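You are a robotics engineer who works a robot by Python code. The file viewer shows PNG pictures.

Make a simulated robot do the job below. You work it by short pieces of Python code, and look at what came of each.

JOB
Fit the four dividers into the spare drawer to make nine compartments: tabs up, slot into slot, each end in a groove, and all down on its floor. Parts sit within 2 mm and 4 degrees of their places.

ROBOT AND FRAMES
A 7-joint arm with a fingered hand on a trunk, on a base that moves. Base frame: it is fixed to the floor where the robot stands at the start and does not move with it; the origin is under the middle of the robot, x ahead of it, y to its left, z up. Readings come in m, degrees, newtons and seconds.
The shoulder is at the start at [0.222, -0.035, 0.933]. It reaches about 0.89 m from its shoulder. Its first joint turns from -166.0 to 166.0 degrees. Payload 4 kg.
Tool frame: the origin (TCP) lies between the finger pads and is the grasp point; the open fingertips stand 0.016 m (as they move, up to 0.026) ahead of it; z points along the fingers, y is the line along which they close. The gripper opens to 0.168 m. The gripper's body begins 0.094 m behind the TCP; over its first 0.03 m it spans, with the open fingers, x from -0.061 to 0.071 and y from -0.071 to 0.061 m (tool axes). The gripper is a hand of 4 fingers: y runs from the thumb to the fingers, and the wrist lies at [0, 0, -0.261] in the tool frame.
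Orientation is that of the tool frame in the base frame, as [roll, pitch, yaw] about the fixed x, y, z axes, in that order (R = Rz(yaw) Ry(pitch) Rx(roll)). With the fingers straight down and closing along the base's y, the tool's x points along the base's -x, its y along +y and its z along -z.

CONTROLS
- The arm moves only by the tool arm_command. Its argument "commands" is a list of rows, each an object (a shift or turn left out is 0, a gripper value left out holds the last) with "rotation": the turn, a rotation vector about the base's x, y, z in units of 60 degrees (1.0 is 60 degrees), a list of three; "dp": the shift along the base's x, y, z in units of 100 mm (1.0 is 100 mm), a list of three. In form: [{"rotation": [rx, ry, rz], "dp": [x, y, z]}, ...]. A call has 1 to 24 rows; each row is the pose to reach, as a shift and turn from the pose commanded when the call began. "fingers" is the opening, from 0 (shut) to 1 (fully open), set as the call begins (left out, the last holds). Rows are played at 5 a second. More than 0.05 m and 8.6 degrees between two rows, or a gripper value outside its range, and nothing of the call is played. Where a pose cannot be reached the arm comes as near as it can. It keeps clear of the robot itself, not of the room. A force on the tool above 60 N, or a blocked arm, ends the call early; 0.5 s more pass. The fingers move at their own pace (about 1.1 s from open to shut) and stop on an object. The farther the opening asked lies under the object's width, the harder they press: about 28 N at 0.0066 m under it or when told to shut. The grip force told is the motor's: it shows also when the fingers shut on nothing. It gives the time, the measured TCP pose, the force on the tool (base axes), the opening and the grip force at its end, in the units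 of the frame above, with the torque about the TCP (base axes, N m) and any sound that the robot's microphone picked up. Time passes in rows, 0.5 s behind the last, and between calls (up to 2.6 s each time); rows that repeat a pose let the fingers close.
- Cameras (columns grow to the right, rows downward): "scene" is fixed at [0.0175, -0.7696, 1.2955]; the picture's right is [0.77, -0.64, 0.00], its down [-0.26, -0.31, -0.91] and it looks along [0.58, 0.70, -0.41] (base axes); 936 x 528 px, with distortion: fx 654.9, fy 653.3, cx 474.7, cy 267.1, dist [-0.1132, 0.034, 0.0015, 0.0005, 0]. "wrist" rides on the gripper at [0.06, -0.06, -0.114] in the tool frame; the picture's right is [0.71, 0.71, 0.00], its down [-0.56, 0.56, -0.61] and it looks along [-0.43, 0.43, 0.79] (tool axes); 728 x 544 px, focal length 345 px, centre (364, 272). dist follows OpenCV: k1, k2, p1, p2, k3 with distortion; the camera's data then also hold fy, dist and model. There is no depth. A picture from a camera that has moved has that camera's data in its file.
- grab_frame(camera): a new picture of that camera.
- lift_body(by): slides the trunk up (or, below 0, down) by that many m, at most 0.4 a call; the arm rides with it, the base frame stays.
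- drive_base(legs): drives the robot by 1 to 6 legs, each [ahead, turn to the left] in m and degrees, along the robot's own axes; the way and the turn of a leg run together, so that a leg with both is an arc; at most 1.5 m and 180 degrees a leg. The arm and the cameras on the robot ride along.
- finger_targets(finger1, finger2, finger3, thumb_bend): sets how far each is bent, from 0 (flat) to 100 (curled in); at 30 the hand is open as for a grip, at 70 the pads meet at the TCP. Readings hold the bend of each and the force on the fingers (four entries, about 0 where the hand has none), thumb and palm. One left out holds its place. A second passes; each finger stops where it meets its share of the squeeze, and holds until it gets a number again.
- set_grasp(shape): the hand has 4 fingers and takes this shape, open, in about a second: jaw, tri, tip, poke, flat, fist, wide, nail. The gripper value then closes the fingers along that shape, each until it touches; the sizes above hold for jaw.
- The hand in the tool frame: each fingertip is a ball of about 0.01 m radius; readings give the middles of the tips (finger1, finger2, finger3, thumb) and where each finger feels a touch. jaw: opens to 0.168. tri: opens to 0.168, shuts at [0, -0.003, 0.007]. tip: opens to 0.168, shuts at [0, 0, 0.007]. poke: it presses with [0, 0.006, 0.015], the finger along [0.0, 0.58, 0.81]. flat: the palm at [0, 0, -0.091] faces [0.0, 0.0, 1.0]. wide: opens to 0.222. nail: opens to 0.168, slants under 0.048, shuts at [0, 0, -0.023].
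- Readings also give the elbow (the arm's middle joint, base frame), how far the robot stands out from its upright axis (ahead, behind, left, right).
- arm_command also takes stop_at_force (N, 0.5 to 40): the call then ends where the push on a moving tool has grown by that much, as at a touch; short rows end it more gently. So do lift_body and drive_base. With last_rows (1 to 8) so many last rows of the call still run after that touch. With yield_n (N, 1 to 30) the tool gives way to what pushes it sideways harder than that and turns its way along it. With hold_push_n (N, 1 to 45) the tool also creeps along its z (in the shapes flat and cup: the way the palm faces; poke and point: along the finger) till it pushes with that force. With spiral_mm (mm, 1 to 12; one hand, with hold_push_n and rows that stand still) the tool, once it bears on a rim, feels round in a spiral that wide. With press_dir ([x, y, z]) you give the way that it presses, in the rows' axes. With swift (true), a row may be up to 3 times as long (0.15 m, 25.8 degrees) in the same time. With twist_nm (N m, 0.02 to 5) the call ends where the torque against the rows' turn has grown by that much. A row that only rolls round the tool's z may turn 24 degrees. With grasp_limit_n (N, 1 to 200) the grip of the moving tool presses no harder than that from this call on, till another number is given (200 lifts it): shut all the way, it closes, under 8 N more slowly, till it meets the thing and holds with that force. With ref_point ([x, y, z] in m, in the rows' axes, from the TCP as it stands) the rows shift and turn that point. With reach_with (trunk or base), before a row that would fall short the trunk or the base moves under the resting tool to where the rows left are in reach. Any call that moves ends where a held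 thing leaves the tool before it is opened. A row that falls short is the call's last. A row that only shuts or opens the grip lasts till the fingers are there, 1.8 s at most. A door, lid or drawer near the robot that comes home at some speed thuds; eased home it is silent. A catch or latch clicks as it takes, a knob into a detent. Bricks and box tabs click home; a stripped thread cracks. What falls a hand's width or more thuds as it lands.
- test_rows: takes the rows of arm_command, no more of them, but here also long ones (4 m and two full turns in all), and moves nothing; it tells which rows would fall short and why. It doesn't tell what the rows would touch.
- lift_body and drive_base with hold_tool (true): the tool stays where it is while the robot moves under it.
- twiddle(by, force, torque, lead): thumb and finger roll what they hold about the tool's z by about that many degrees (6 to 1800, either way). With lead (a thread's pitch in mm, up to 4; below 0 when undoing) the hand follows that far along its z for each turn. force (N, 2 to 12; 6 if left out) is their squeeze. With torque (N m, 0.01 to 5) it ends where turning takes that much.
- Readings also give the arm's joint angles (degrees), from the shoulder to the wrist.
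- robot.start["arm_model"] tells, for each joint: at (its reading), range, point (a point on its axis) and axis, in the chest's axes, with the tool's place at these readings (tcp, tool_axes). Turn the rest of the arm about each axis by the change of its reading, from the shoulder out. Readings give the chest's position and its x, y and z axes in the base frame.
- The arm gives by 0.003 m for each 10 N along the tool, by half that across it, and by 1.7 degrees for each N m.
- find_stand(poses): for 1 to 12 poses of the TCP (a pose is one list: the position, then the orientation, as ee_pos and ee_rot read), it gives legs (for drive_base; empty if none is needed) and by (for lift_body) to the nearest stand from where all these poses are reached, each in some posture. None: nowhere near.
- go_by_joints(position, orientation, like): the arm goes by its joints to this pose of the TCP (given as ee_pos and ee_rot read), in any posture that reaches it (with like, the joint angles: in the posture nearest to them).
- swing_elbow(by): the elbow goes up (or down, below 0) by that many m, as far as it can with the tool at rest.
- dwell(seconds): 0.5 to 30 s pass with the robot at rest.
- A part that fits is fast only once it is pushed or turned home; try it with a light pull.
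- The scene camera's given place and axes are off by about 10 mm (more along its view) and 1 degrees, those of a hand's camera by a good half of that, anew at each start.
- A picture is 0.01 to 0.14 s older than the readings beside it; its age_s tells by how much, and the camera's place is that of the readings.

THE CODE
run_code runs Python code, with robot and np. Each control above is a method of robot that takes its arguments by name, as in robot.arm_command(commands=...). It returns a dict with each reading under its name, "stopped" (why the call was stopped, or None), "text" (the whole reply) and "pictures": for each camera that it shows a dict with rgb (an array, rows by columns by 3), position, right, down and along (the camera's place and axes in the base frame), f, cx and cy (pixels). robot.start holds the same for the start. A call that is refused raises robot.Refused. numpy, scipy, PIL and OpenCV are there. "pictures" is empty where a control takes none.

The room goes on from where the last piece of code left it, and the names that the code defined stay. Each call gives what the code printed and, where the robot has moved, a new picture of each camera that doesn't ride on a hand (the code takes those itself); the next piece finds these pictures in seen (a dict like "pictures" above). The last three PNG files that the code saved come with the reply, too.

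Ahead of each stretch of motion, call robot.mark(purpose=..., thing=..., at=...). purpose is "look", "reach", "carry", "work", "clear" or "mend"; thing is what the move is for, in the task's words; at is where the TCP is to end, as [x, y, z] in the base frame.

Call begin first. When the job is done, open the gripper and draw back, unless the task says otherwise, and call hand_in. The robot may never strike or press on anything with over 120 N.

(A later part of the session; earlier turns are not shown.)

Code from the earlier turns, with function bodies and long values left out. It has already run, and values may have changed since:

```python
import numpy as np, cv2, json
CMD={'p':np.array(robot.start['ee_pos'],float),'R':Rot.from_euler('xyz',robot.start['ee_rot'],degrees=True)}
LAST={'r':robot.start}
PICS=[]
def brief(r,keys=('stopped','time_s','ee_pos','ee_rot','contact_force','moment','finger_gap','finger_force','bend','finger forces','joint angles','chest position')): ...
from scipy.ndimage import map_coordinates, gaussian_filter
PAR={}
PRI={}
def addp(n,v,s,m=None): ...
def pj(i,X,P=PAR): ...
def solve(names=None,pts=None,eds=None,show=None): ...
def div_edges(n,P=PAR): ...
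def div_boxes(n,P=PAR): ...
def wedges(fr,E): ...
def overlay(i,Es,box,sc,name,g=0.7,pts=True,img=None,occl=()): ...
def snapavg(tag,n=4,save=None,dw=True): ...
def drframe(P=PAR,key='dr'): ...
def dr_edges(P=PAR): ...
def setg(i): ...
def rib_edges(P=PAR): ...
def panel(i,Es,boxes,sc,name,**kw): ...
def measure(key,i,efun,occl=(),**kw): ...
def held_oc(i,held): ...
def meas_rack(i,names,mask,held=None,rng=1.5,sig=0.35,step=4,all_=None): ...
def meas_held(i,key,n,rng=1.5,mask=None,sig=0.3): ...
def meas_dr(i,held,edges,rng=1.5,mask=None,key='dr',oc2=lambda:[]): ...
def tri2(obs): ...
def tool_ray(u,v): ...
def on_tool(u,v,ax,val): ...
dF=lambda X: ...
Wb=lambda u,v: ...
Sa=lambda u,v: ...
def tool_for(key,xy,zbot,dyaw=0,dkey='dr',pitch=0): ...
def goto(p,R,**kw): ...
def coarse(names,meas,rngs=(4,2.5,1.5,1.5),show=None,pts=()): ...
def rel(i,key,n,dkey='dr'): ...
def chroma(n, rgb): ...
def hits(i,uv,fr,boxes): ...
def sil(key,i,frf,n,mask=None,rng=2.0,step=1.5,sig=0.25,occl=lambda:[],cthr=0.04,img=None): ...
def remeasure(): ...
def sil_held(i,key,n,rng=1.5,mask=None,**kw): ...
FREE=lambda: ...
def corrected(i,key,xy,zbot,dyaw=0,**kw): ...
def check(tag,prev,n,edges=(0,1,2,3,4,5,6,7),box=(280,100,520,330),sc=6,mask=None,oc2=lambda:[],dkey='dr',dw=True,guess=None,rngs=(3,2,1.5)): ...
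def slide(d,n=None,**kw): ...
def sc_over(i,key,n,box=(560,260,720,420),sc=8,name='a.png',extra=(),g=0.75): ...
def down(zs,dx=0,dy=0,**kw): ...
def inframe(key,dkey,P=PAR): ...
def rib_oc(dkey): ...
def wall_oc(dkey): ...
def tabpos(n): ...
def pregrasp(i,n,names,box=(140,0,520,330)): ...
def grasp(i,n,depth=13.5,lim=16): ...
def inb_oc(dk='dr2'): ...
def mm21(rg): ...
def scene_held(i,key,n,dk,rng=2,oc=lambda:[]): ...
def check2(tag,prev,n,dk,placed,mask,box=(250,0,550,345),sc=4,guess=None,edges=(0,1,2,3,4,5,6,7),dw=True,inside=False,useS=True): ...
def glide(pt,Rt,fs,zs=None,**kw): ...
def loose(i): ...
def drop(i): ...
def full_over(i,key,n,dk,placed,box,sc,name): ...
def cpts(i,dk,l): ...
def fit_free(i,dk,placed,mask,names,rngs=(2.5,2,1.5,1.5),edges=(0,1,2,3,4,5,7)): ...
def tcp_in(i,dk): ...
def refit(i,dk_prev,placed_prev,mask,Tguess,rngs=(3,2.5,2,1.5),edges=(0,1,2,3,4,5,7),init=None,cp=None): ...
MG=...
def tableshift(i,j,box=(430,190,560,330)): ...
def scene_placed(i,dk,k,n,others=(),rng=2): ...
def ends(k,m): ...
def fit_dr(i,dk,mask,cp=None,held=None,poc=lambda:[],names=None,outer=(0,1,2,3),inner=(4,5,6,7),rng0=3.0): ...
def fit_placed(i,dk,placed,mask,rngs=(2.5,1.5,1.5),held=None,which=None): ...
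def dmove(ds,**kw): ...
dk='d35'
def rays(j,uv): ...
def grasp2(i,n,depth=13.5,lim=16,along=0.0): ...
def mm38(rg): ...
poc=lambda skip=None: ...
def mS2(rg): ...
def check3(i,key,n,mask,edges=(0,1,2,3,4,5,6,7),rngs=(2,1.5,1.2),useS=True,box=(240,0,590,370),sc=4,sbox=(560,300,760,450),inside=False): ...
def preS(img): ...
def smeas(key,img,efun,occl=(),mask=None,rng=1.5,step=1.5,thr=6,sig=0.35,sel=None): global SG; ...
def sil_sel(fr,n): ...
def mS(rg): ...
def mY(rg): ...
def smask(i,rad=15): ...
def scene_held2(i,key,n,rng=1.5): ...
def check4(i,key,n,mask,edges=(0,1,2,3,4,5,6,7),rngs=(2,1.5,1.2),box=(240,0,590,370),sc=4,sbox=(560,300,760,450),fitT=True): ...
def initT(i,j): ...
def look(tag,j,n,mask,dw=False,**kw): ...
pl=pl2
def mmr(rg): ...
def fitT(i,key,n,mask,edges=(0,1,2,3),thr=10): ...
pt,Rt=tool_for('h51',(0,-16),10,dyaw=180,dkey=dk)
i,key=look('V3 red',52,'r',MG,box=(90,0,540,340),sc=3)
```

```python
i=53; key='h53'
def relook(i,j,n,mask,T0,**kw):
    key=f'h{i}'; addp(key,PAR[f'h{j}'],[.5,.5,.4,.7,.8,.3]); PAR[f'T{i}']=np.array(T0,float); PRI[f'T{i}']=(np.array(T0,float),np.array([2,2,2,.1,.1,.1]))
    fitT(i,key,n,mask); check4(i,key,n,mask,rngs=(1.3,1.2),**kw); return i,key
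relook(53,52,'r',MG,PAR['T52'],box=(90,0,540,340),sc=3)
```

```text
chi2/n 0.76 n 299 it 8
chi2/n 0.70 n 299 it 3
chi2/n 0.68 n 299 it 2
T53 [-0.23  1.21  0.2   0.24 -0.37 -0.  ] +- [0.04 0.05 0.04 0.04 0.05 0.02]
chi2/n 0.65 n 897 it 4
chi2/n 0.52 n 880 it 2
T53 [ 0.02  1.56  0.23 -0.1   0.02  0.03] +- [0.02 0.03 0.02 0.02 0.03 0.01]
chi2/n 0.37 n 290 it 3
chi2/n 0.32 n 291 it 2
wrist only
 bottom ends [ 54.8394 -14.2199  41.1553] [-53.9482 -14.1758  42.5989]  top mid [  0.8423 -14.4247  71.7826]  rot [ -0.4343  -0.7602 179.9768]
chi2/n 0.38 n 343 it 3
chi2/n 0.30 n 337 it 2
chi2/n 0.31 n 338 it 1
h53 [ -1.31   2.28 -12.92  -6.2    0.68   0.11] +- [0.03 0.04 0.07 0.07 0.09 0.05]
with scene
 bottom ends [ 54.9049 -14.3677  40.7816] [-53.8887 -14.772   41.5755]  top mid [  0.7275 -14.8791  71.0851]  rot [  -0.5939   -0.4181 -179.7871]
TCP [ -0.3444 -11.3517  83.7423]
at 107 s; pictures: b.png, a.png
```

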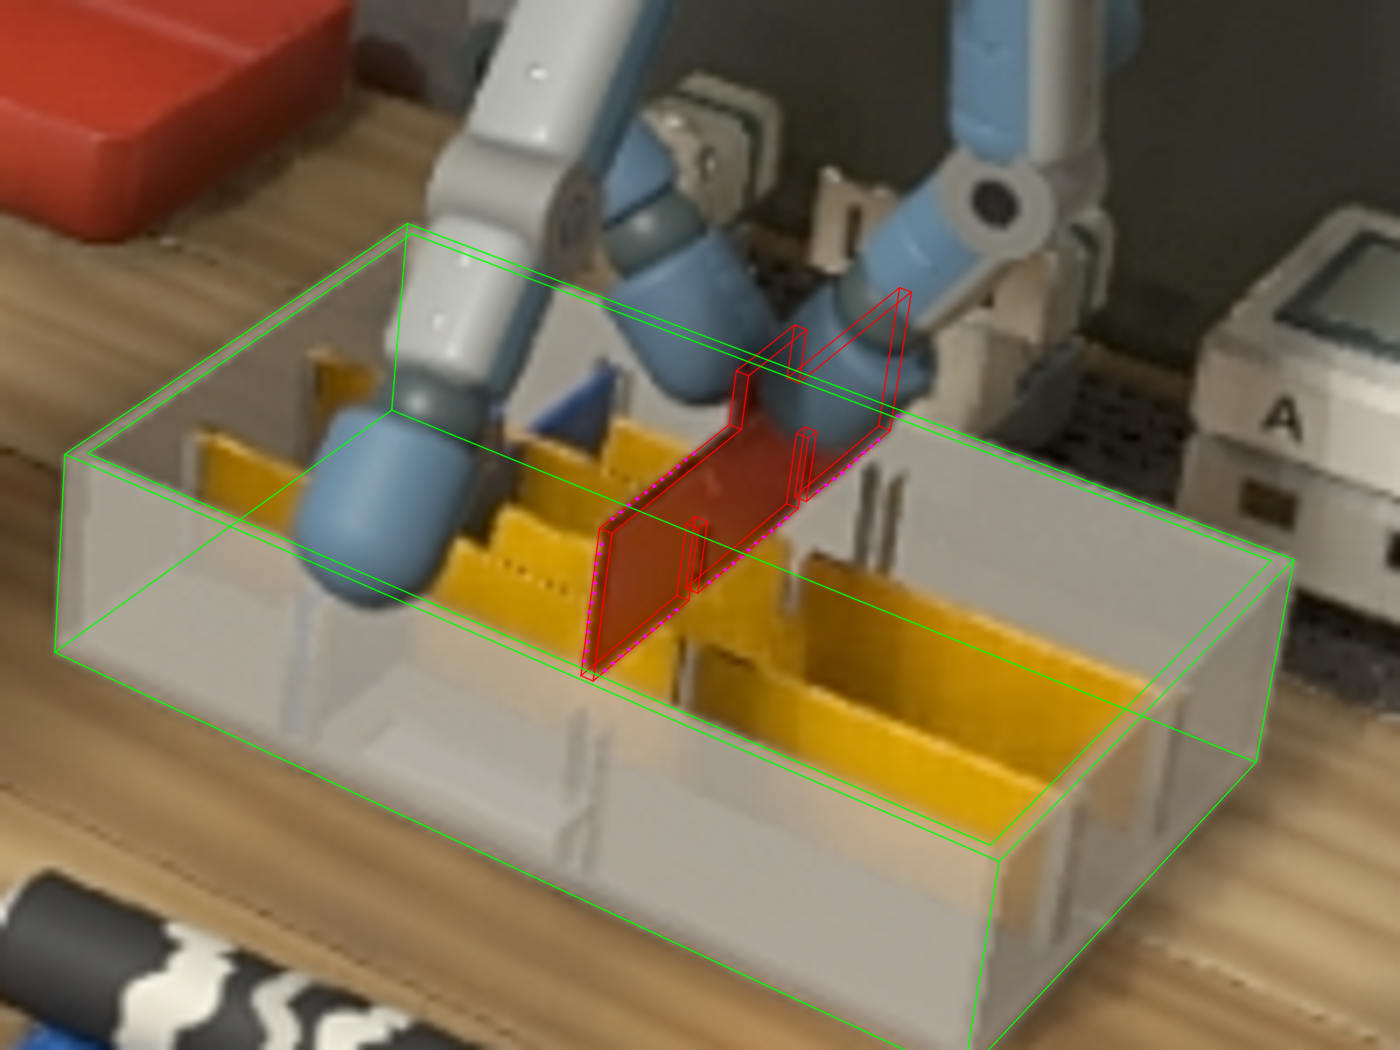

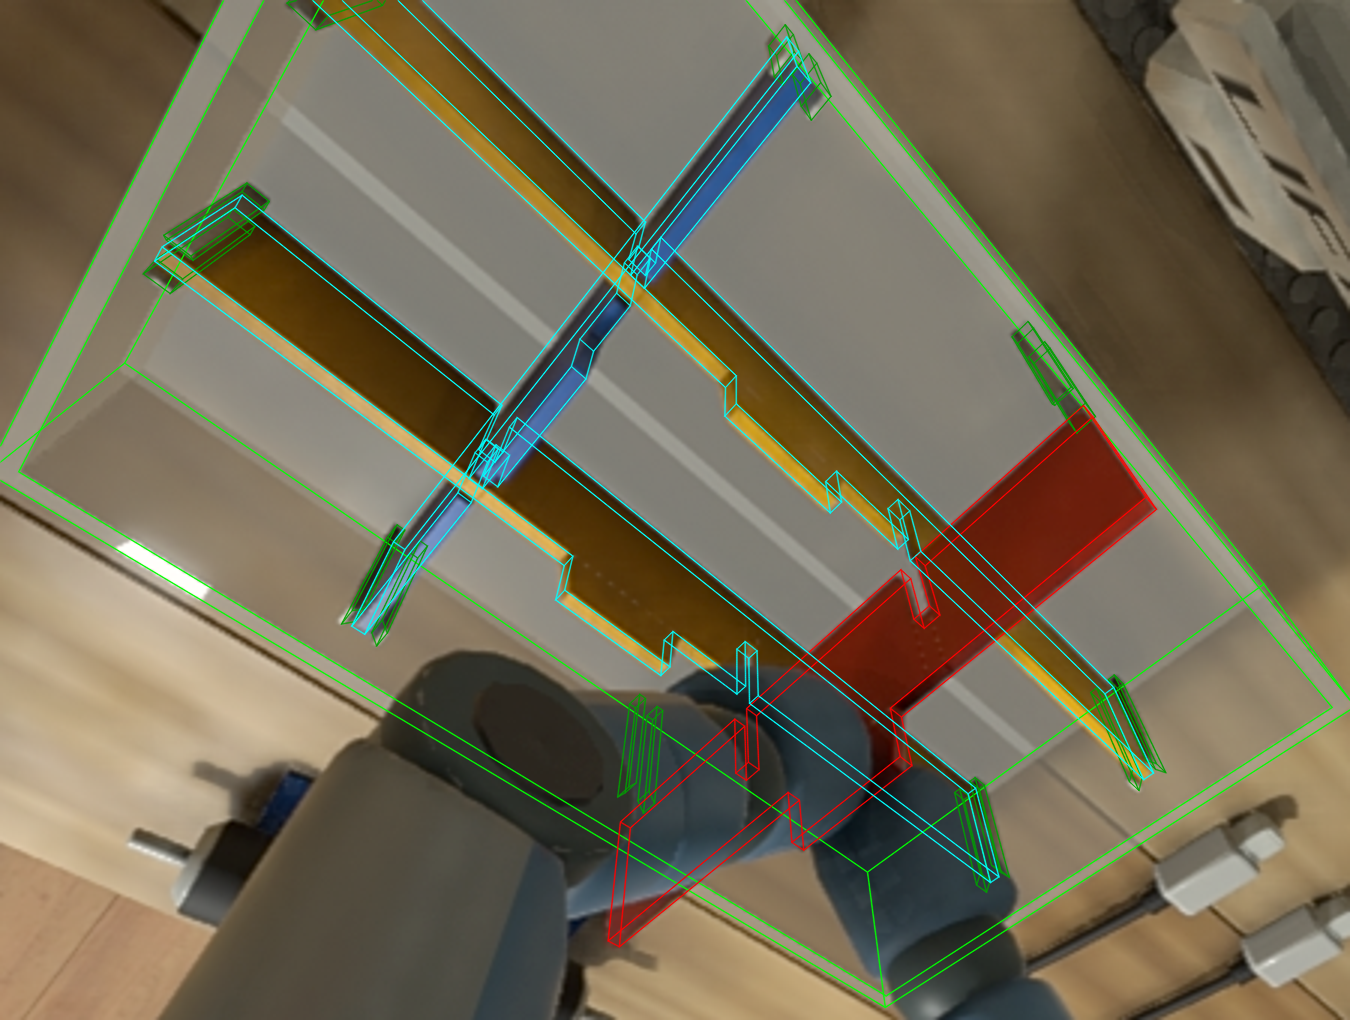

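```python
def look(tag,j,n,mask,dw=False,**kw):
    i=snapavg(tag,dw=dw); setg(i); key=f'h{i}'
    addp(key,PAR[f'h{j}'],[.5,.5,.4,.7,.8,.3]); T0=PAR[f'T{j}'].copy(); PRI[f'T{i}']=(T0.copy(),np.array([2,2,2,.1,.1,.1]))
    # coarse search of the shift by edge strength along the rim and the seated dividers
    g=gaussian_filter(PICS[i]['rgb'].astype(float),(1,1,0)); G=np.sqrt(sum(np.gradient(g[:,:,c],axis=a)**2 for c in range(3) for a in (0,1)))
    E=np.concatenate([wedges(drframe(PAR,dk),dr_edges())[:8]]+[wedges(inframe(k,dk),div_edges(m)) for k,m in pl])
    X=np.concatenate([e[0]+np.linspace(0,1,max(2,int(np.linalg.norm(e[1]-e[0])/0.002)))[:,None]*(e[1]-e[0]) for e in E])
    best=[]
    for dx in np.arange(-2.5,2.6,.5):
        for dy in np.arange(-2.5,2.6,.5):
            for dz in (-1,0,1):
                PAR[f'T{i}']=T0+[dx,dy,dz,0,0,0]; uv=pj(i,X)-.5; ok=(uv[:,0]>1)&(uv[:,0]<726)&(uv[:,1]>1)&(uv[:,1]<542)
                uv=uv[ok]; ok=~mask[uv[:,1].astype(int),uv[:,0].astype(int)]
                best.append((np.sqrt(map_coordinates(G,[uv[ok,1],uv[ok,0]],order=1)).mean(),dx,dy,dz))
    b=max(best); print('coarse',b); PAR[f'T{i}']=T0+[b[1],b[2],b[3],0,0,0]
    check4(i,key,n,mask,rngs=(2,1.5,1.2),**kw); return i,key
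r=dmove([(-0.3,-0.8,-0.6),(-0.35,-1.05,-2.0),(-0.35,-1.05,-3.4),(-0.35,-1.05,-4.4)])
i,key=look('V4 red',53,'r',MG,box=(90,0,540,340),sc=3)
```

```text
{'stopped': None, 'time_s': 108.3, 'ee_pos': [0.642, -0.4089, 0.8818], 'ee_rot': [174.6, 1.0, 6.0], 'contact_force': [0.5, -0.2, 0.1], 'moment': [0.01, -0.03, 0.0], 'finger_gap': 0.1102, 'finger_force': 6.5, 'bend': [5.0, 70.0, 5.0, 73.0], 'finger forces': [0.0, 7.1, 0.1, 0.0, 7.1, 0.1], 'joint angles': [59.0, -78.9, 46.7, 66.2, 13.2, 65.5, 57.0], 'chest position': [0.1339, -0.0423, 1.0654]}
EXTRA ['touch: [-, [0.0006, 0.0032, 0.0045], -, [0.0, 0.001, 0.0054]]', "joints allow a turn about the tool's z of: [180.0, -230.0]"]
pic 54 V4 red
coarse (np.float64(4.373483189512003), np.float64(0.0), np.float64(0.5), 0)
chi2/n 0.63 n 897 it 3
chi2/n 0.53 n 894 it 1
chi2/n 0.49 n 882 it 1
T54 [-0.28  2.    0.01 -0.14 -0.02 -0.  ] +- [0.02 0.03 0.02 0.02 0.02 0.01]
chi2/n 0.54 n 290 it 3
chi2/n 0.39 n 286 it 3
chi2/n 0.29 n 281 it 1
wrist only
 bottom ends [ 54.8152 -15.272   36.8069] [-53.961  -15.3958  38.9447]  top mid [  1.015  -15.5441  67.7783]  rot [  -0.4039   -1.1259 -179.9348]
chi2/n 0.35 n 327 it 3
chi2/n 0.28 n 326 it 1
chi2/n 0.27 n 326 it 1
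h54 [ -1.18   2.23 -12.81  -6.11   0.17   0.14] +- [0.03 0.04 0.07 0.07 0.1  0.05]
with scene
 bottom ends [ 54.852  -15.4139  36.4685] [-53.9316 -15.8548  38.1333]  top mid [  0.919  -15.9116  67.2051]  rot [  -0.5347   -0.8768 -179.7678]
TCP [ -0.0458 -12.4445  79.7552]
at 108 s; pictures: scene, b.png, a.png
```

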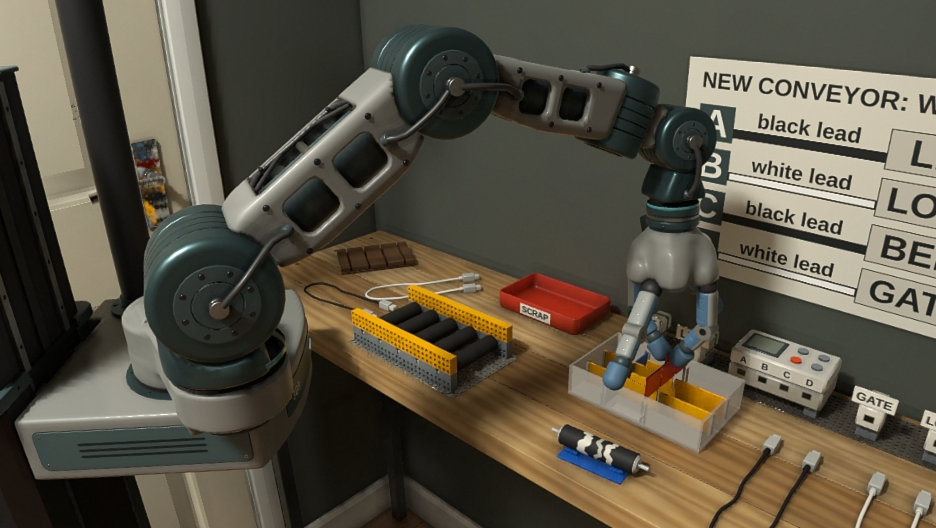

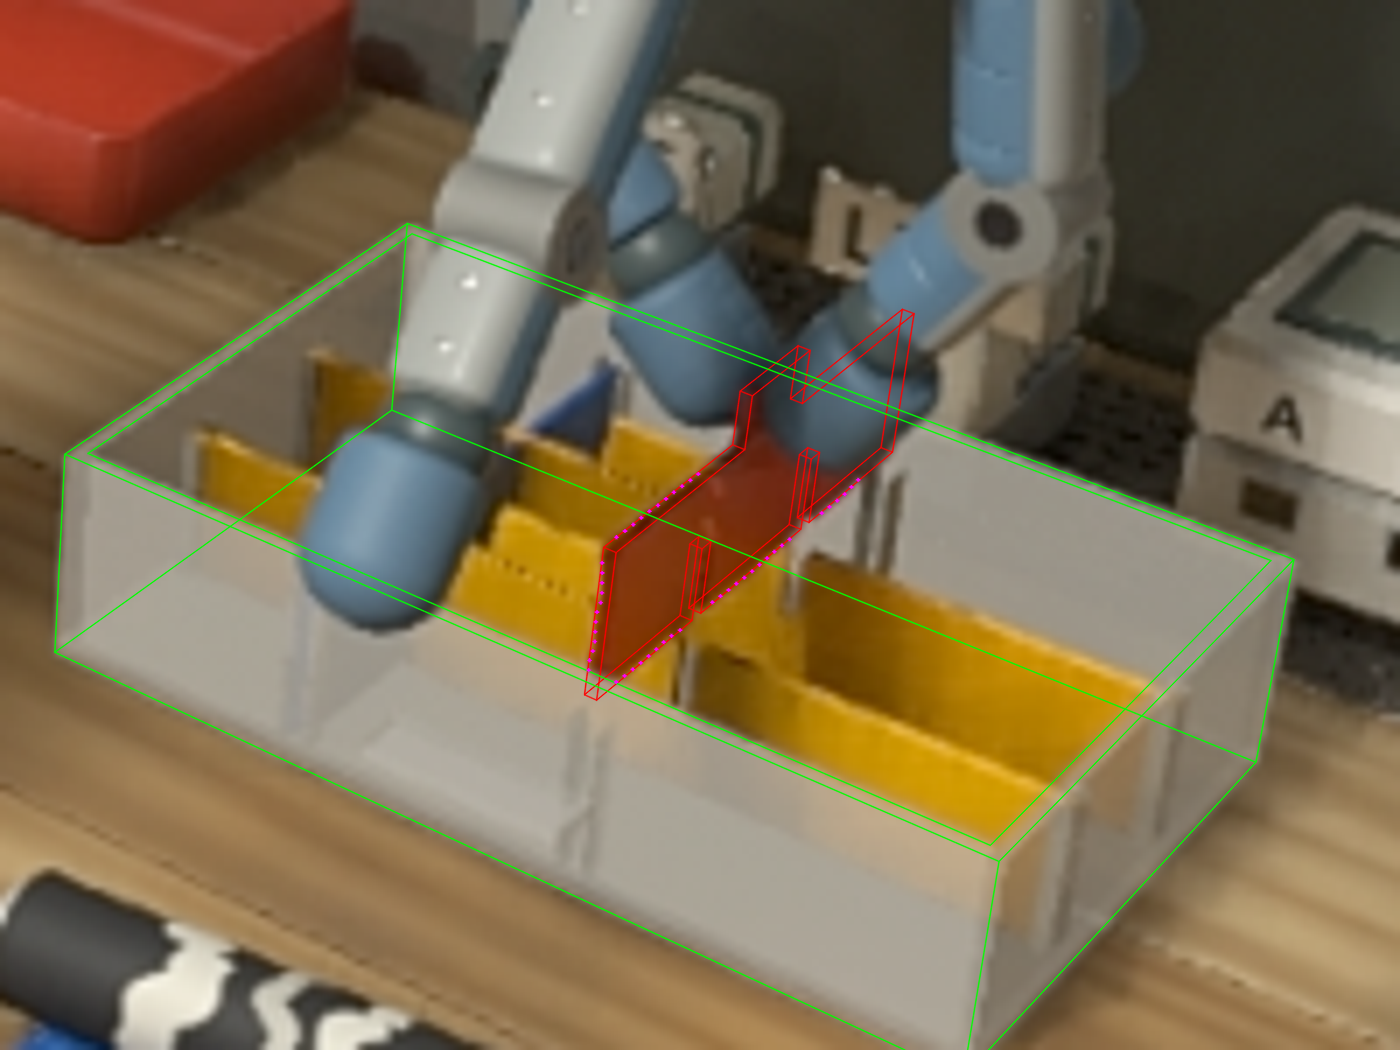

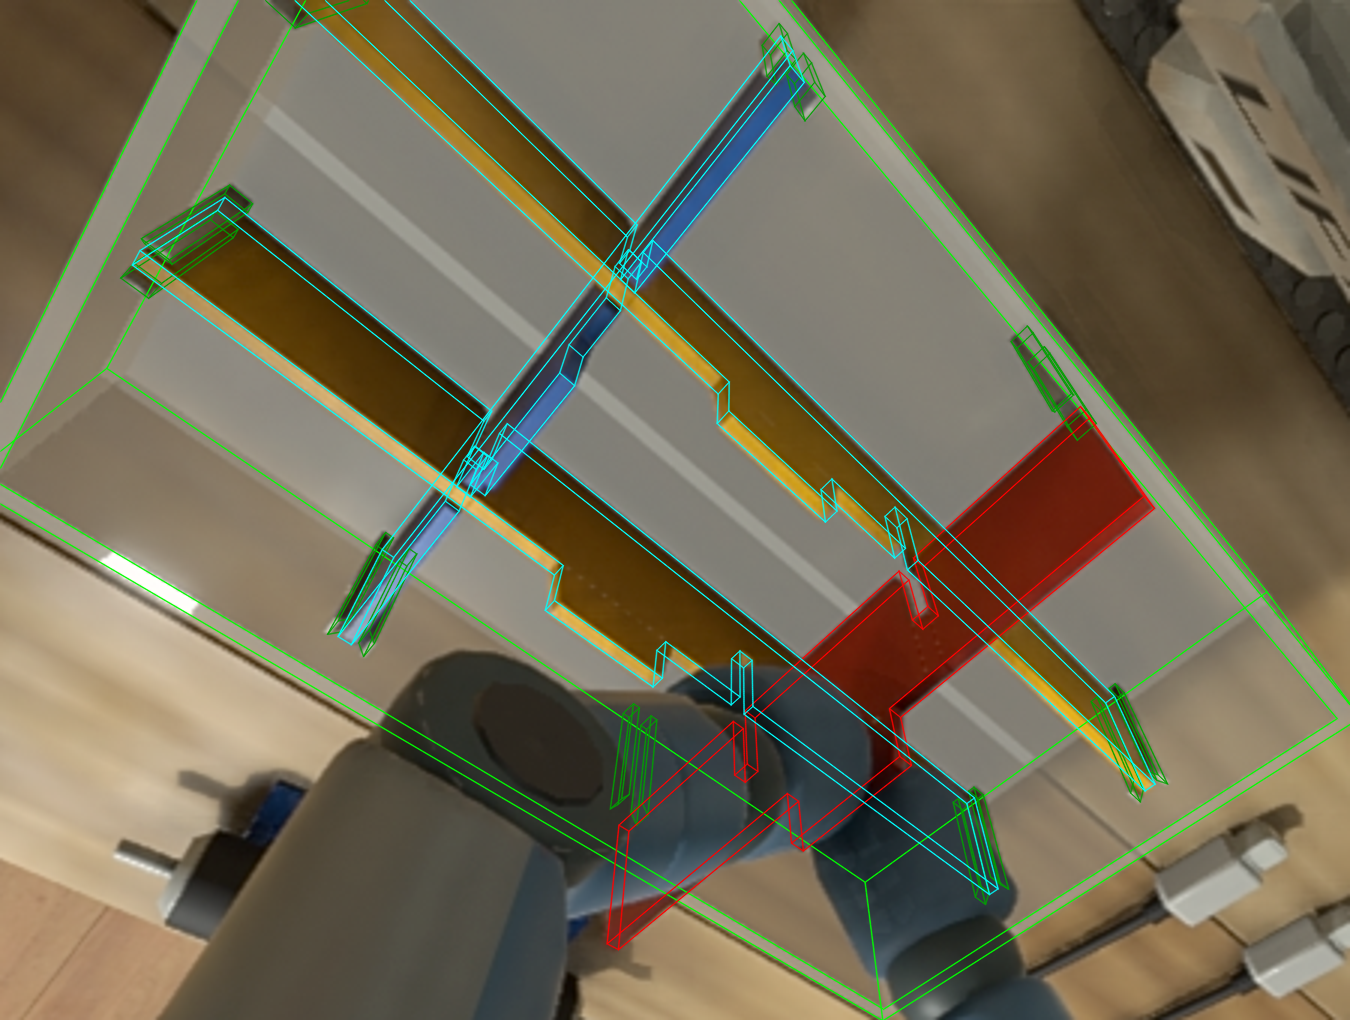

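```python
r=dmove([(-0.5,-0.25,-0.8),(-0.65,-0.3,-2.5),(-0.65,-0.3,-4.4),(-0.65,-0.3,-6.2),(-0.65,-0.3,-7.4)])
i,key=look('V5 red',54,'r',MG,box=(90,0,540,340),sc=3)
```

```text
{'stopped': None, 'time_s': 109.7, 'ee_pos': [0.6403, -0.4097, 0.8752], 'ee_rot': [174.6, 0.9, 6.0], 'contact_force': [0.3, 0.6, -1.0], 'moment': [0.03, -0.02, -0.01], 'finger_gap': 0.1102, 'finger_force': 7.2, 'bend': [5.0, 70.0, 5.0, 73.0], 'finger forces': [0.0, 7.2, 0.1, 0.1, 7.1, 0.0], 'joint angles': [59.4, -79.1, 47.3, 66.7, 12.7, 64.4, 57.4], 'chest position': [0.1339, -0.0423, 1.0654]}
EXTRA ['touch: [-, [-0.0006, 0.0034, 0.0052], -, [-0.0002, 0.0016, 0.0053]]', "joints allow a turn about the tool's z of: [180.0, -230.0]"]
pic 55 V5 red
coarse (np.float64(4.288582678464649), np.float64(0.5), np.float64(-0.5), -1)
chi2/n 0.58 n 922 it 4
chi2/n 0.56 n 957 it 1
chi2/n 0.56 n 947 it 2
T55 [ 0.52  1.38 -0.67 -0.11  0.01  0.02] +- [0.01 0.02 0.02 0.02 0.02 0.01]
chi2/n 0.46 n 289 it 2
chi2/n 0.39 n 291 it 1
chi2/n 0.31 n 285 it 1
wrist only
 bottom ends [ 54.3738 -15.8859  30.0252] [-54.4214 -16.2971  30.5538]  top mid [  0.1227 -16.3913  60.1967]  rot [  -0.5754   -0.2784 -179.7834]
chi2/n 0.37 n 327 it 2
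chi2/n 0.34 n 322 it 1
chi2/n 0.34 n 322 it 0
h55 [ -1.33   2.17 -12.75  -6.25   0.81   0.16] +- [0.03 0.04 0.07 0.07 0.1  0.06]
with scene
 bottom ends [ 54.353  -16.1425  29.5149] [-54.4426 -16.6586  29.8426]  top mid [  0.047  -16.7679  59.5854]  rot [  -0.7044   -0.1726 -179.7282]
TCP [ -1.0724 -13.3804  72.0892]
at 110 s; pictures: scene, b.png, a.png
```

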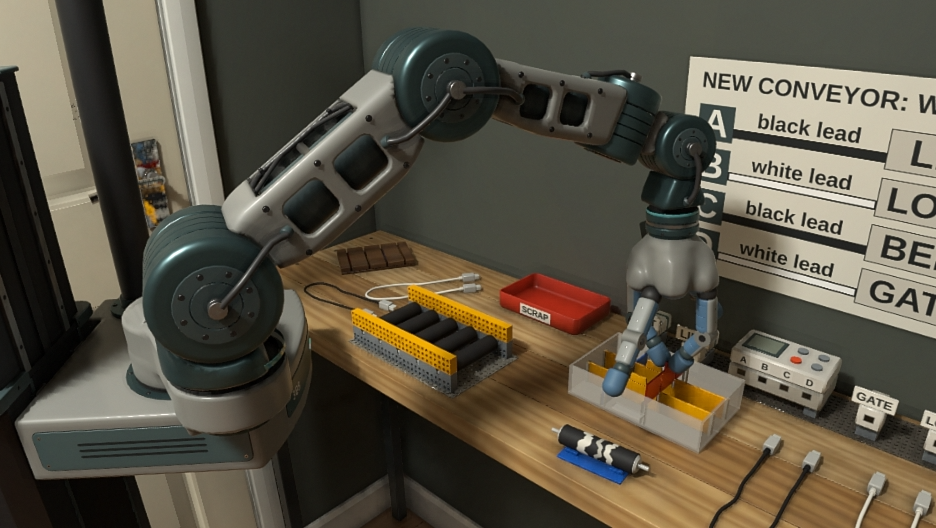

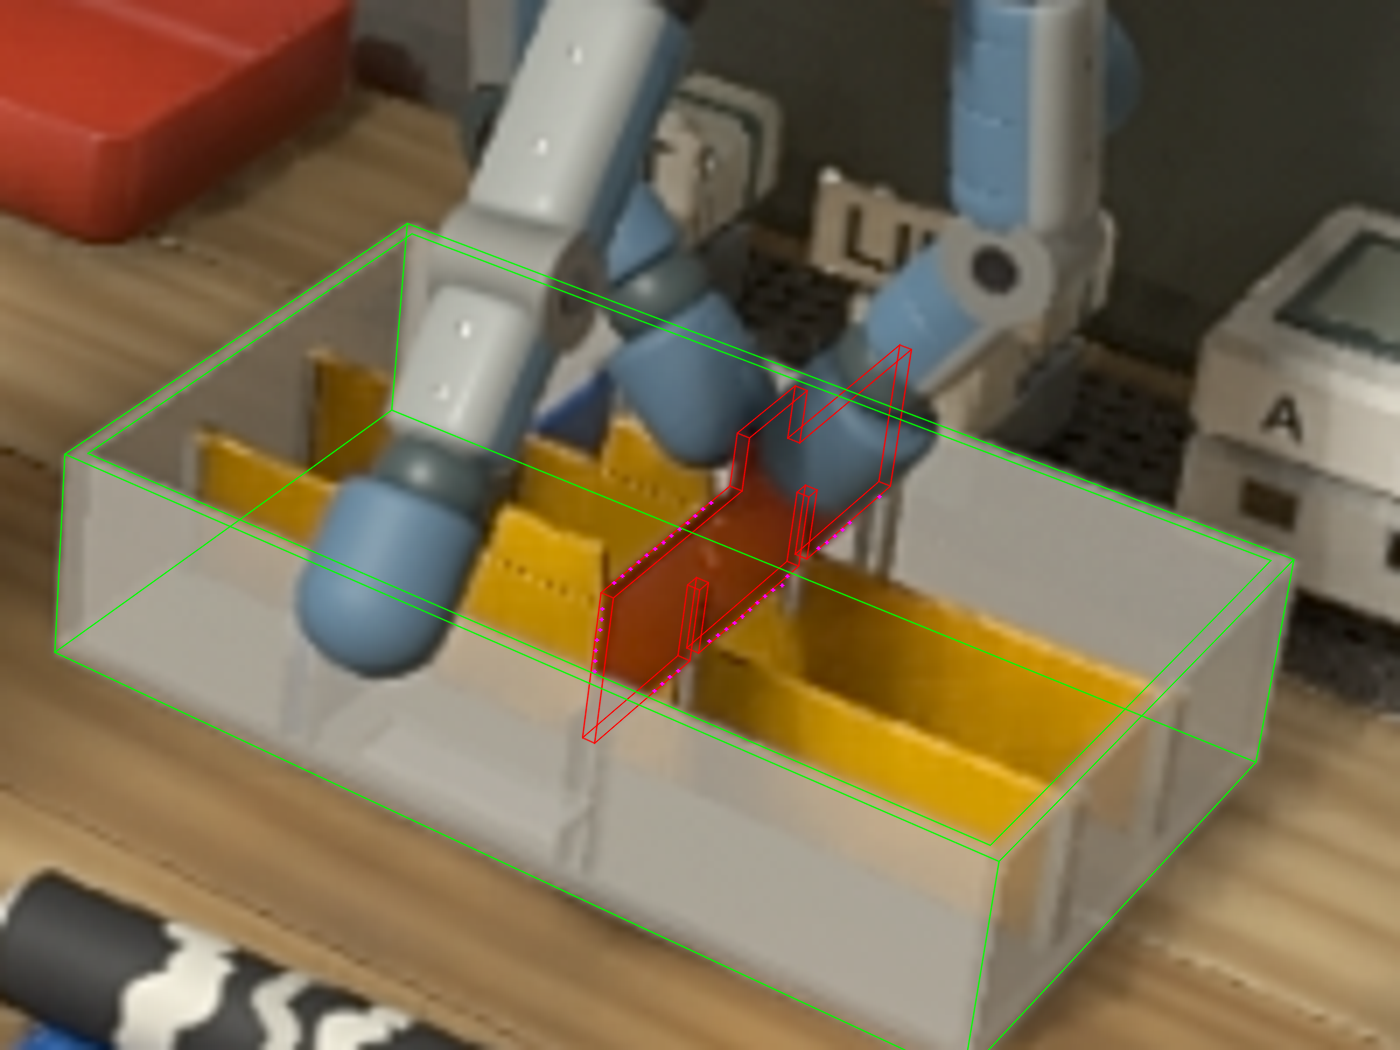

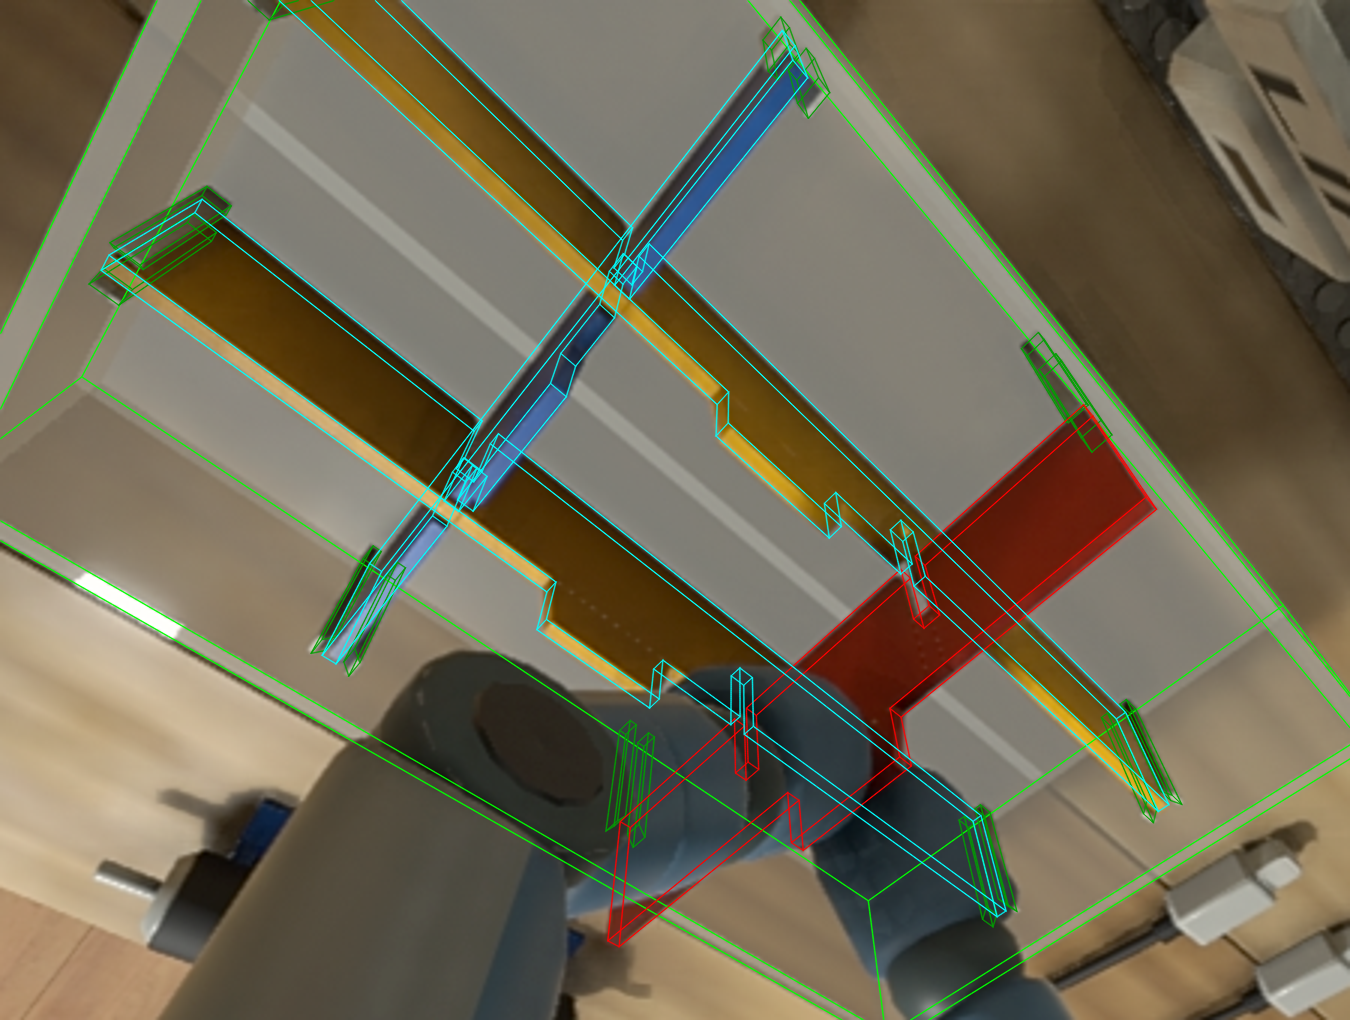

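```python
r=dmove([(0,0.15,-2),(0,0.25,-5),(0,0.25,-8),(0,0.25,-10.5),(0,0.25,-12.8),(0,0.25,-14.6),(0,0.25,-15.8)])
i,key=look('V6 red',55,'r',MG,box=(90,0,540,340),sc=3)
```

```text
{'stopped': None, 'time_s': 111.5, 'ee_pos': [0.6408, -0.4086, 0.8591], 'ee_rot': [174.6, 1.0, 6.0], 'contact_force': [-0.6, 0.2, -0.2], 'moment': [0.04, 0.02, -0.01], 'finger_gap': 0.1102, 'finger_force': 7.2, 'bend': [5.0, 70.0, 5.0, 73.0], 'finger forces': [0.0, 7.1, 0.0, 0.1, 7.1, 0.0], 'joint angles': [59.7, -79.3, 48.7, 67.3, 11.8, 62.4, 58.4], 'chest position': [0.134, -0.0424, 1.0654]}
EXTRA ['touch: [-, [-0.0004, 0.0034, 0.0047], -, [0.0002, 0.0013, 0.0052]]', "joints allow a turn about the tool's z of: [180.0, -230.0]"]
pic 56 V6 red
coarse (np.float64(4.190088267314093), np.float64(-0.5), np.float64(-0.5), 0)
chi2/n 0.55 n 1023 it 4
chi2/n 0.56 n 1016 it 1
chi2/n 0.57 n 1035 it 2
T56 [ 0.07  0.81 -0.44 -0.19  0.03  0.01] +- [0.01 0.01 0.02 0.02 0.02 0.01]
chi2/n 0.41 n 248 it 3
chi2/n 0.37 n 251 it 1
chi2/n 0.23 n 243 it 2
wrist only
 bottom ends [ 54.3453 -15.5407  14.0201] [-54.4447 -15.7101  15.269 ]  top mid [  0.2941 -15.9185  44.5501]  rot [  -0.5625   -0.6577 -179.9108]
chi2/n 0.24 n 256 it 3
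chi2/n 0.25 n 259 it 2
chi2/n 0.24 n 260 it 1
h56 [ -1.26   2.29 -12.91  -6.29   0.43  -0.01] +- [0.05 0.05 0.1  0.08 0.14 0.08]
with scene
 bottom ends [ 54.2802 -15.7607  13.5685] [-54.5097 -15.9157  14.8249]  top mid [  0.2311 -16.2001  44.1015]  rot [  -0.6942   -0.6617 -179.9184]
TCP [ -0.792  -12.6649  56.7514]
at 111 s; pictures: scene, b.png, a.png
```

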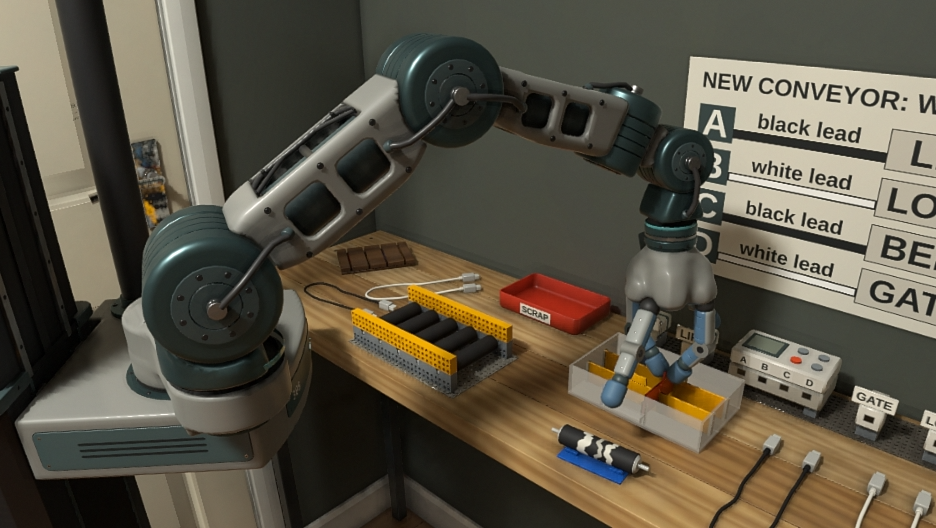

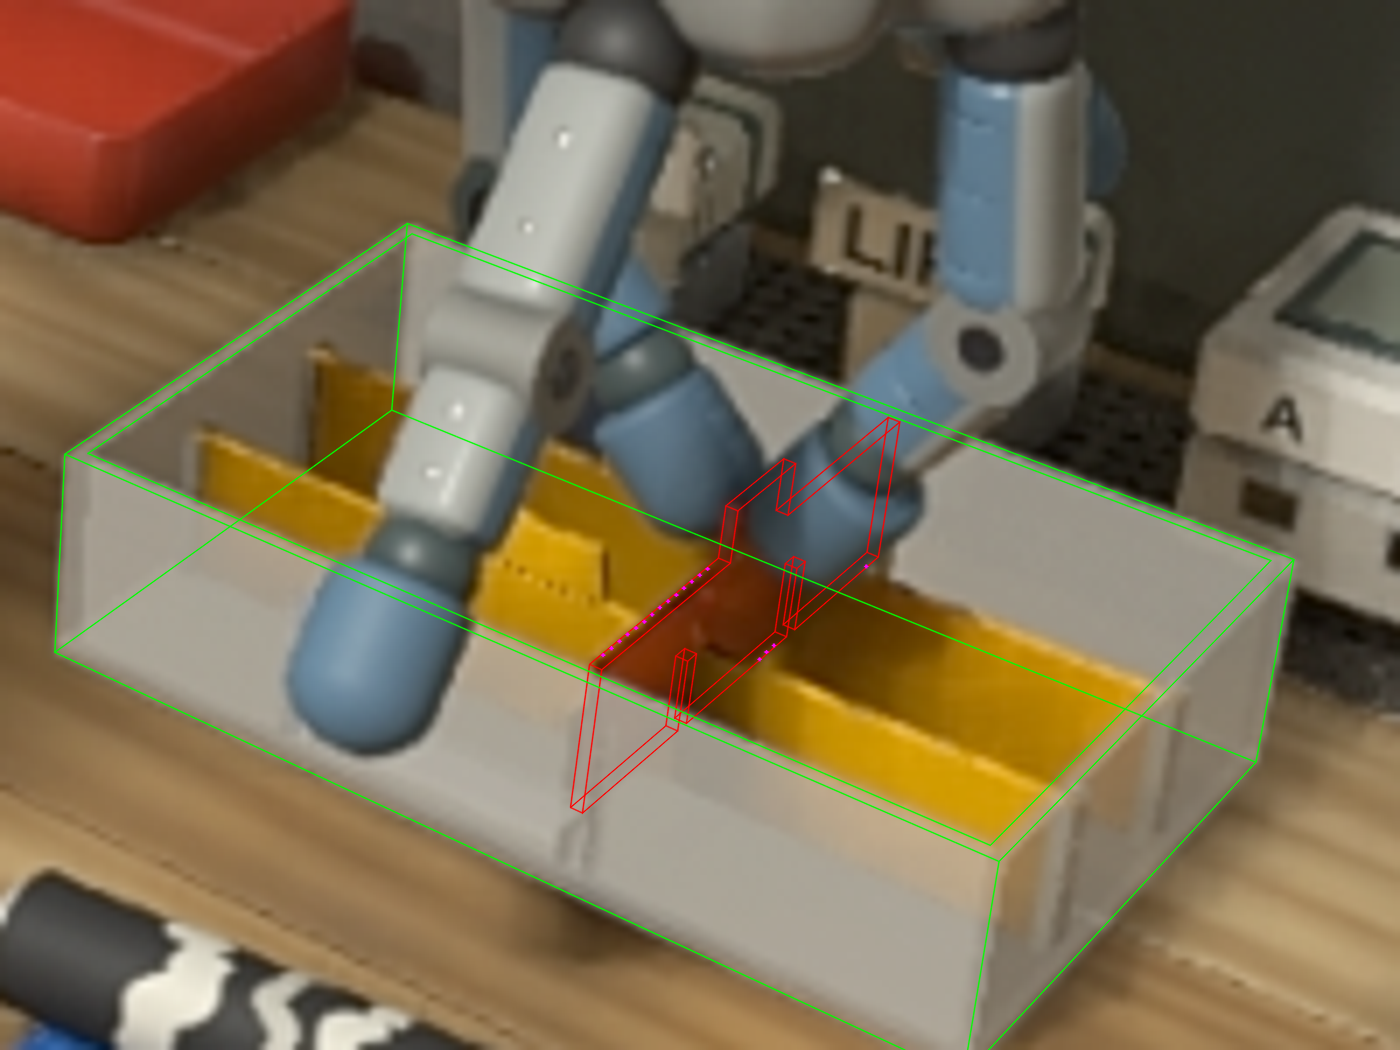

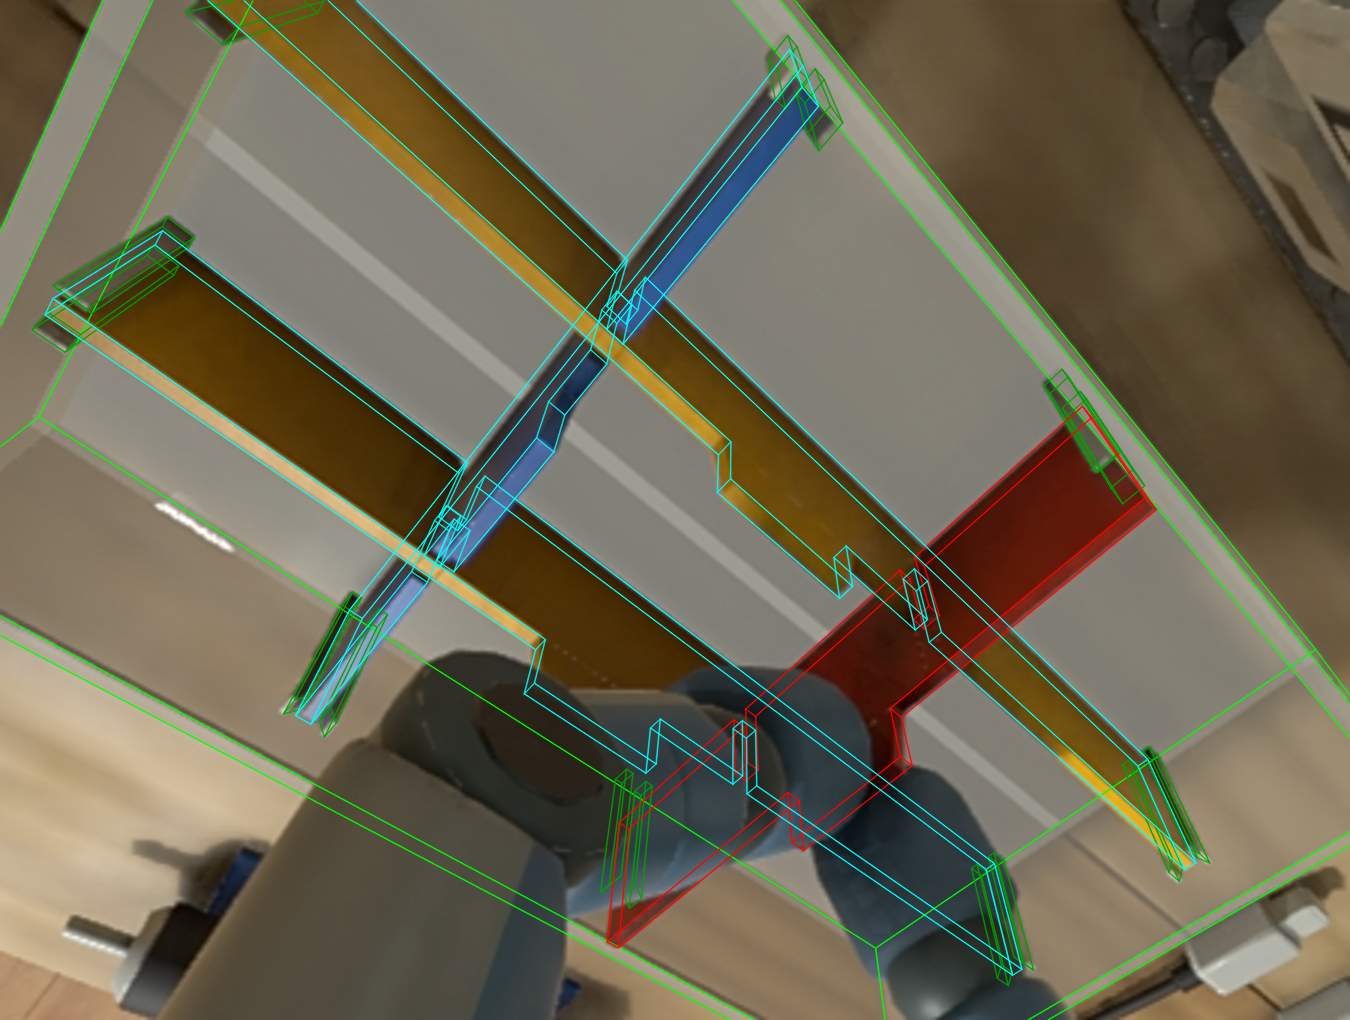

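```python
robot.mark(purpose='clear',thing='red short divider',at=[float(x) for x in CMD['p']])
r=robot.finger_targets(finger2=66,thumb_bend=66); LAST['r']=r; brief(r); print(r['fingertips'])
i=snapavg('red released',dw=False,save='c.png'); setg(i); initT(i,56)
addp('r_57',[0,-15.9,33,0,0,180],[1,1,3,2,2,.5]); pl4=pl+[('r_57','r')]
full_over(i,None,None,dk,pl4,(90,0,540,340),3,'a.png')
overlay('S',[(wedges(inframe('r_57',dk),div_edges('r')),(255,255,0))],(560,300,760,450),7,'b.png',img=np.round(PICS[i]['S']).astype(np.uint8),g=0.8,pts=False)
```

```text
{'stopped': None, 'time_s': 112.4, 'ee_pos': [0.6408, -0.4085, 0.8593], 'ee_rot': [174.6, 1.0, 6.0], 'contact_force': [0.0, 0.4, 0.4], 'moment': [0.0, 0.04, 0.0], 'finger_gap': 0.1113, 'finger_force': 0.0, 'bend': [5.0, 66.0, 5.0, 66.0], 'finger forces': [0.1, 0.0, 0.0, 0.1, 0.1, 0.0], 'joint angles': [59.7, -79.3, 48.7, 67.3, 11.8, 62.4, 58.4], 'chest position': [0.1339, -0.0423, 1.0654]}
[[0.1238, -0.0001, -0.0117], [-0.0003, 0.018, 0.0068], [-0.1243, -0.0002, -0.0127], [0.0006, -0.0185, 0.0073]]
pic 57 red released
at 112 s; pictures: scene, c.png, a.png, b.png
```

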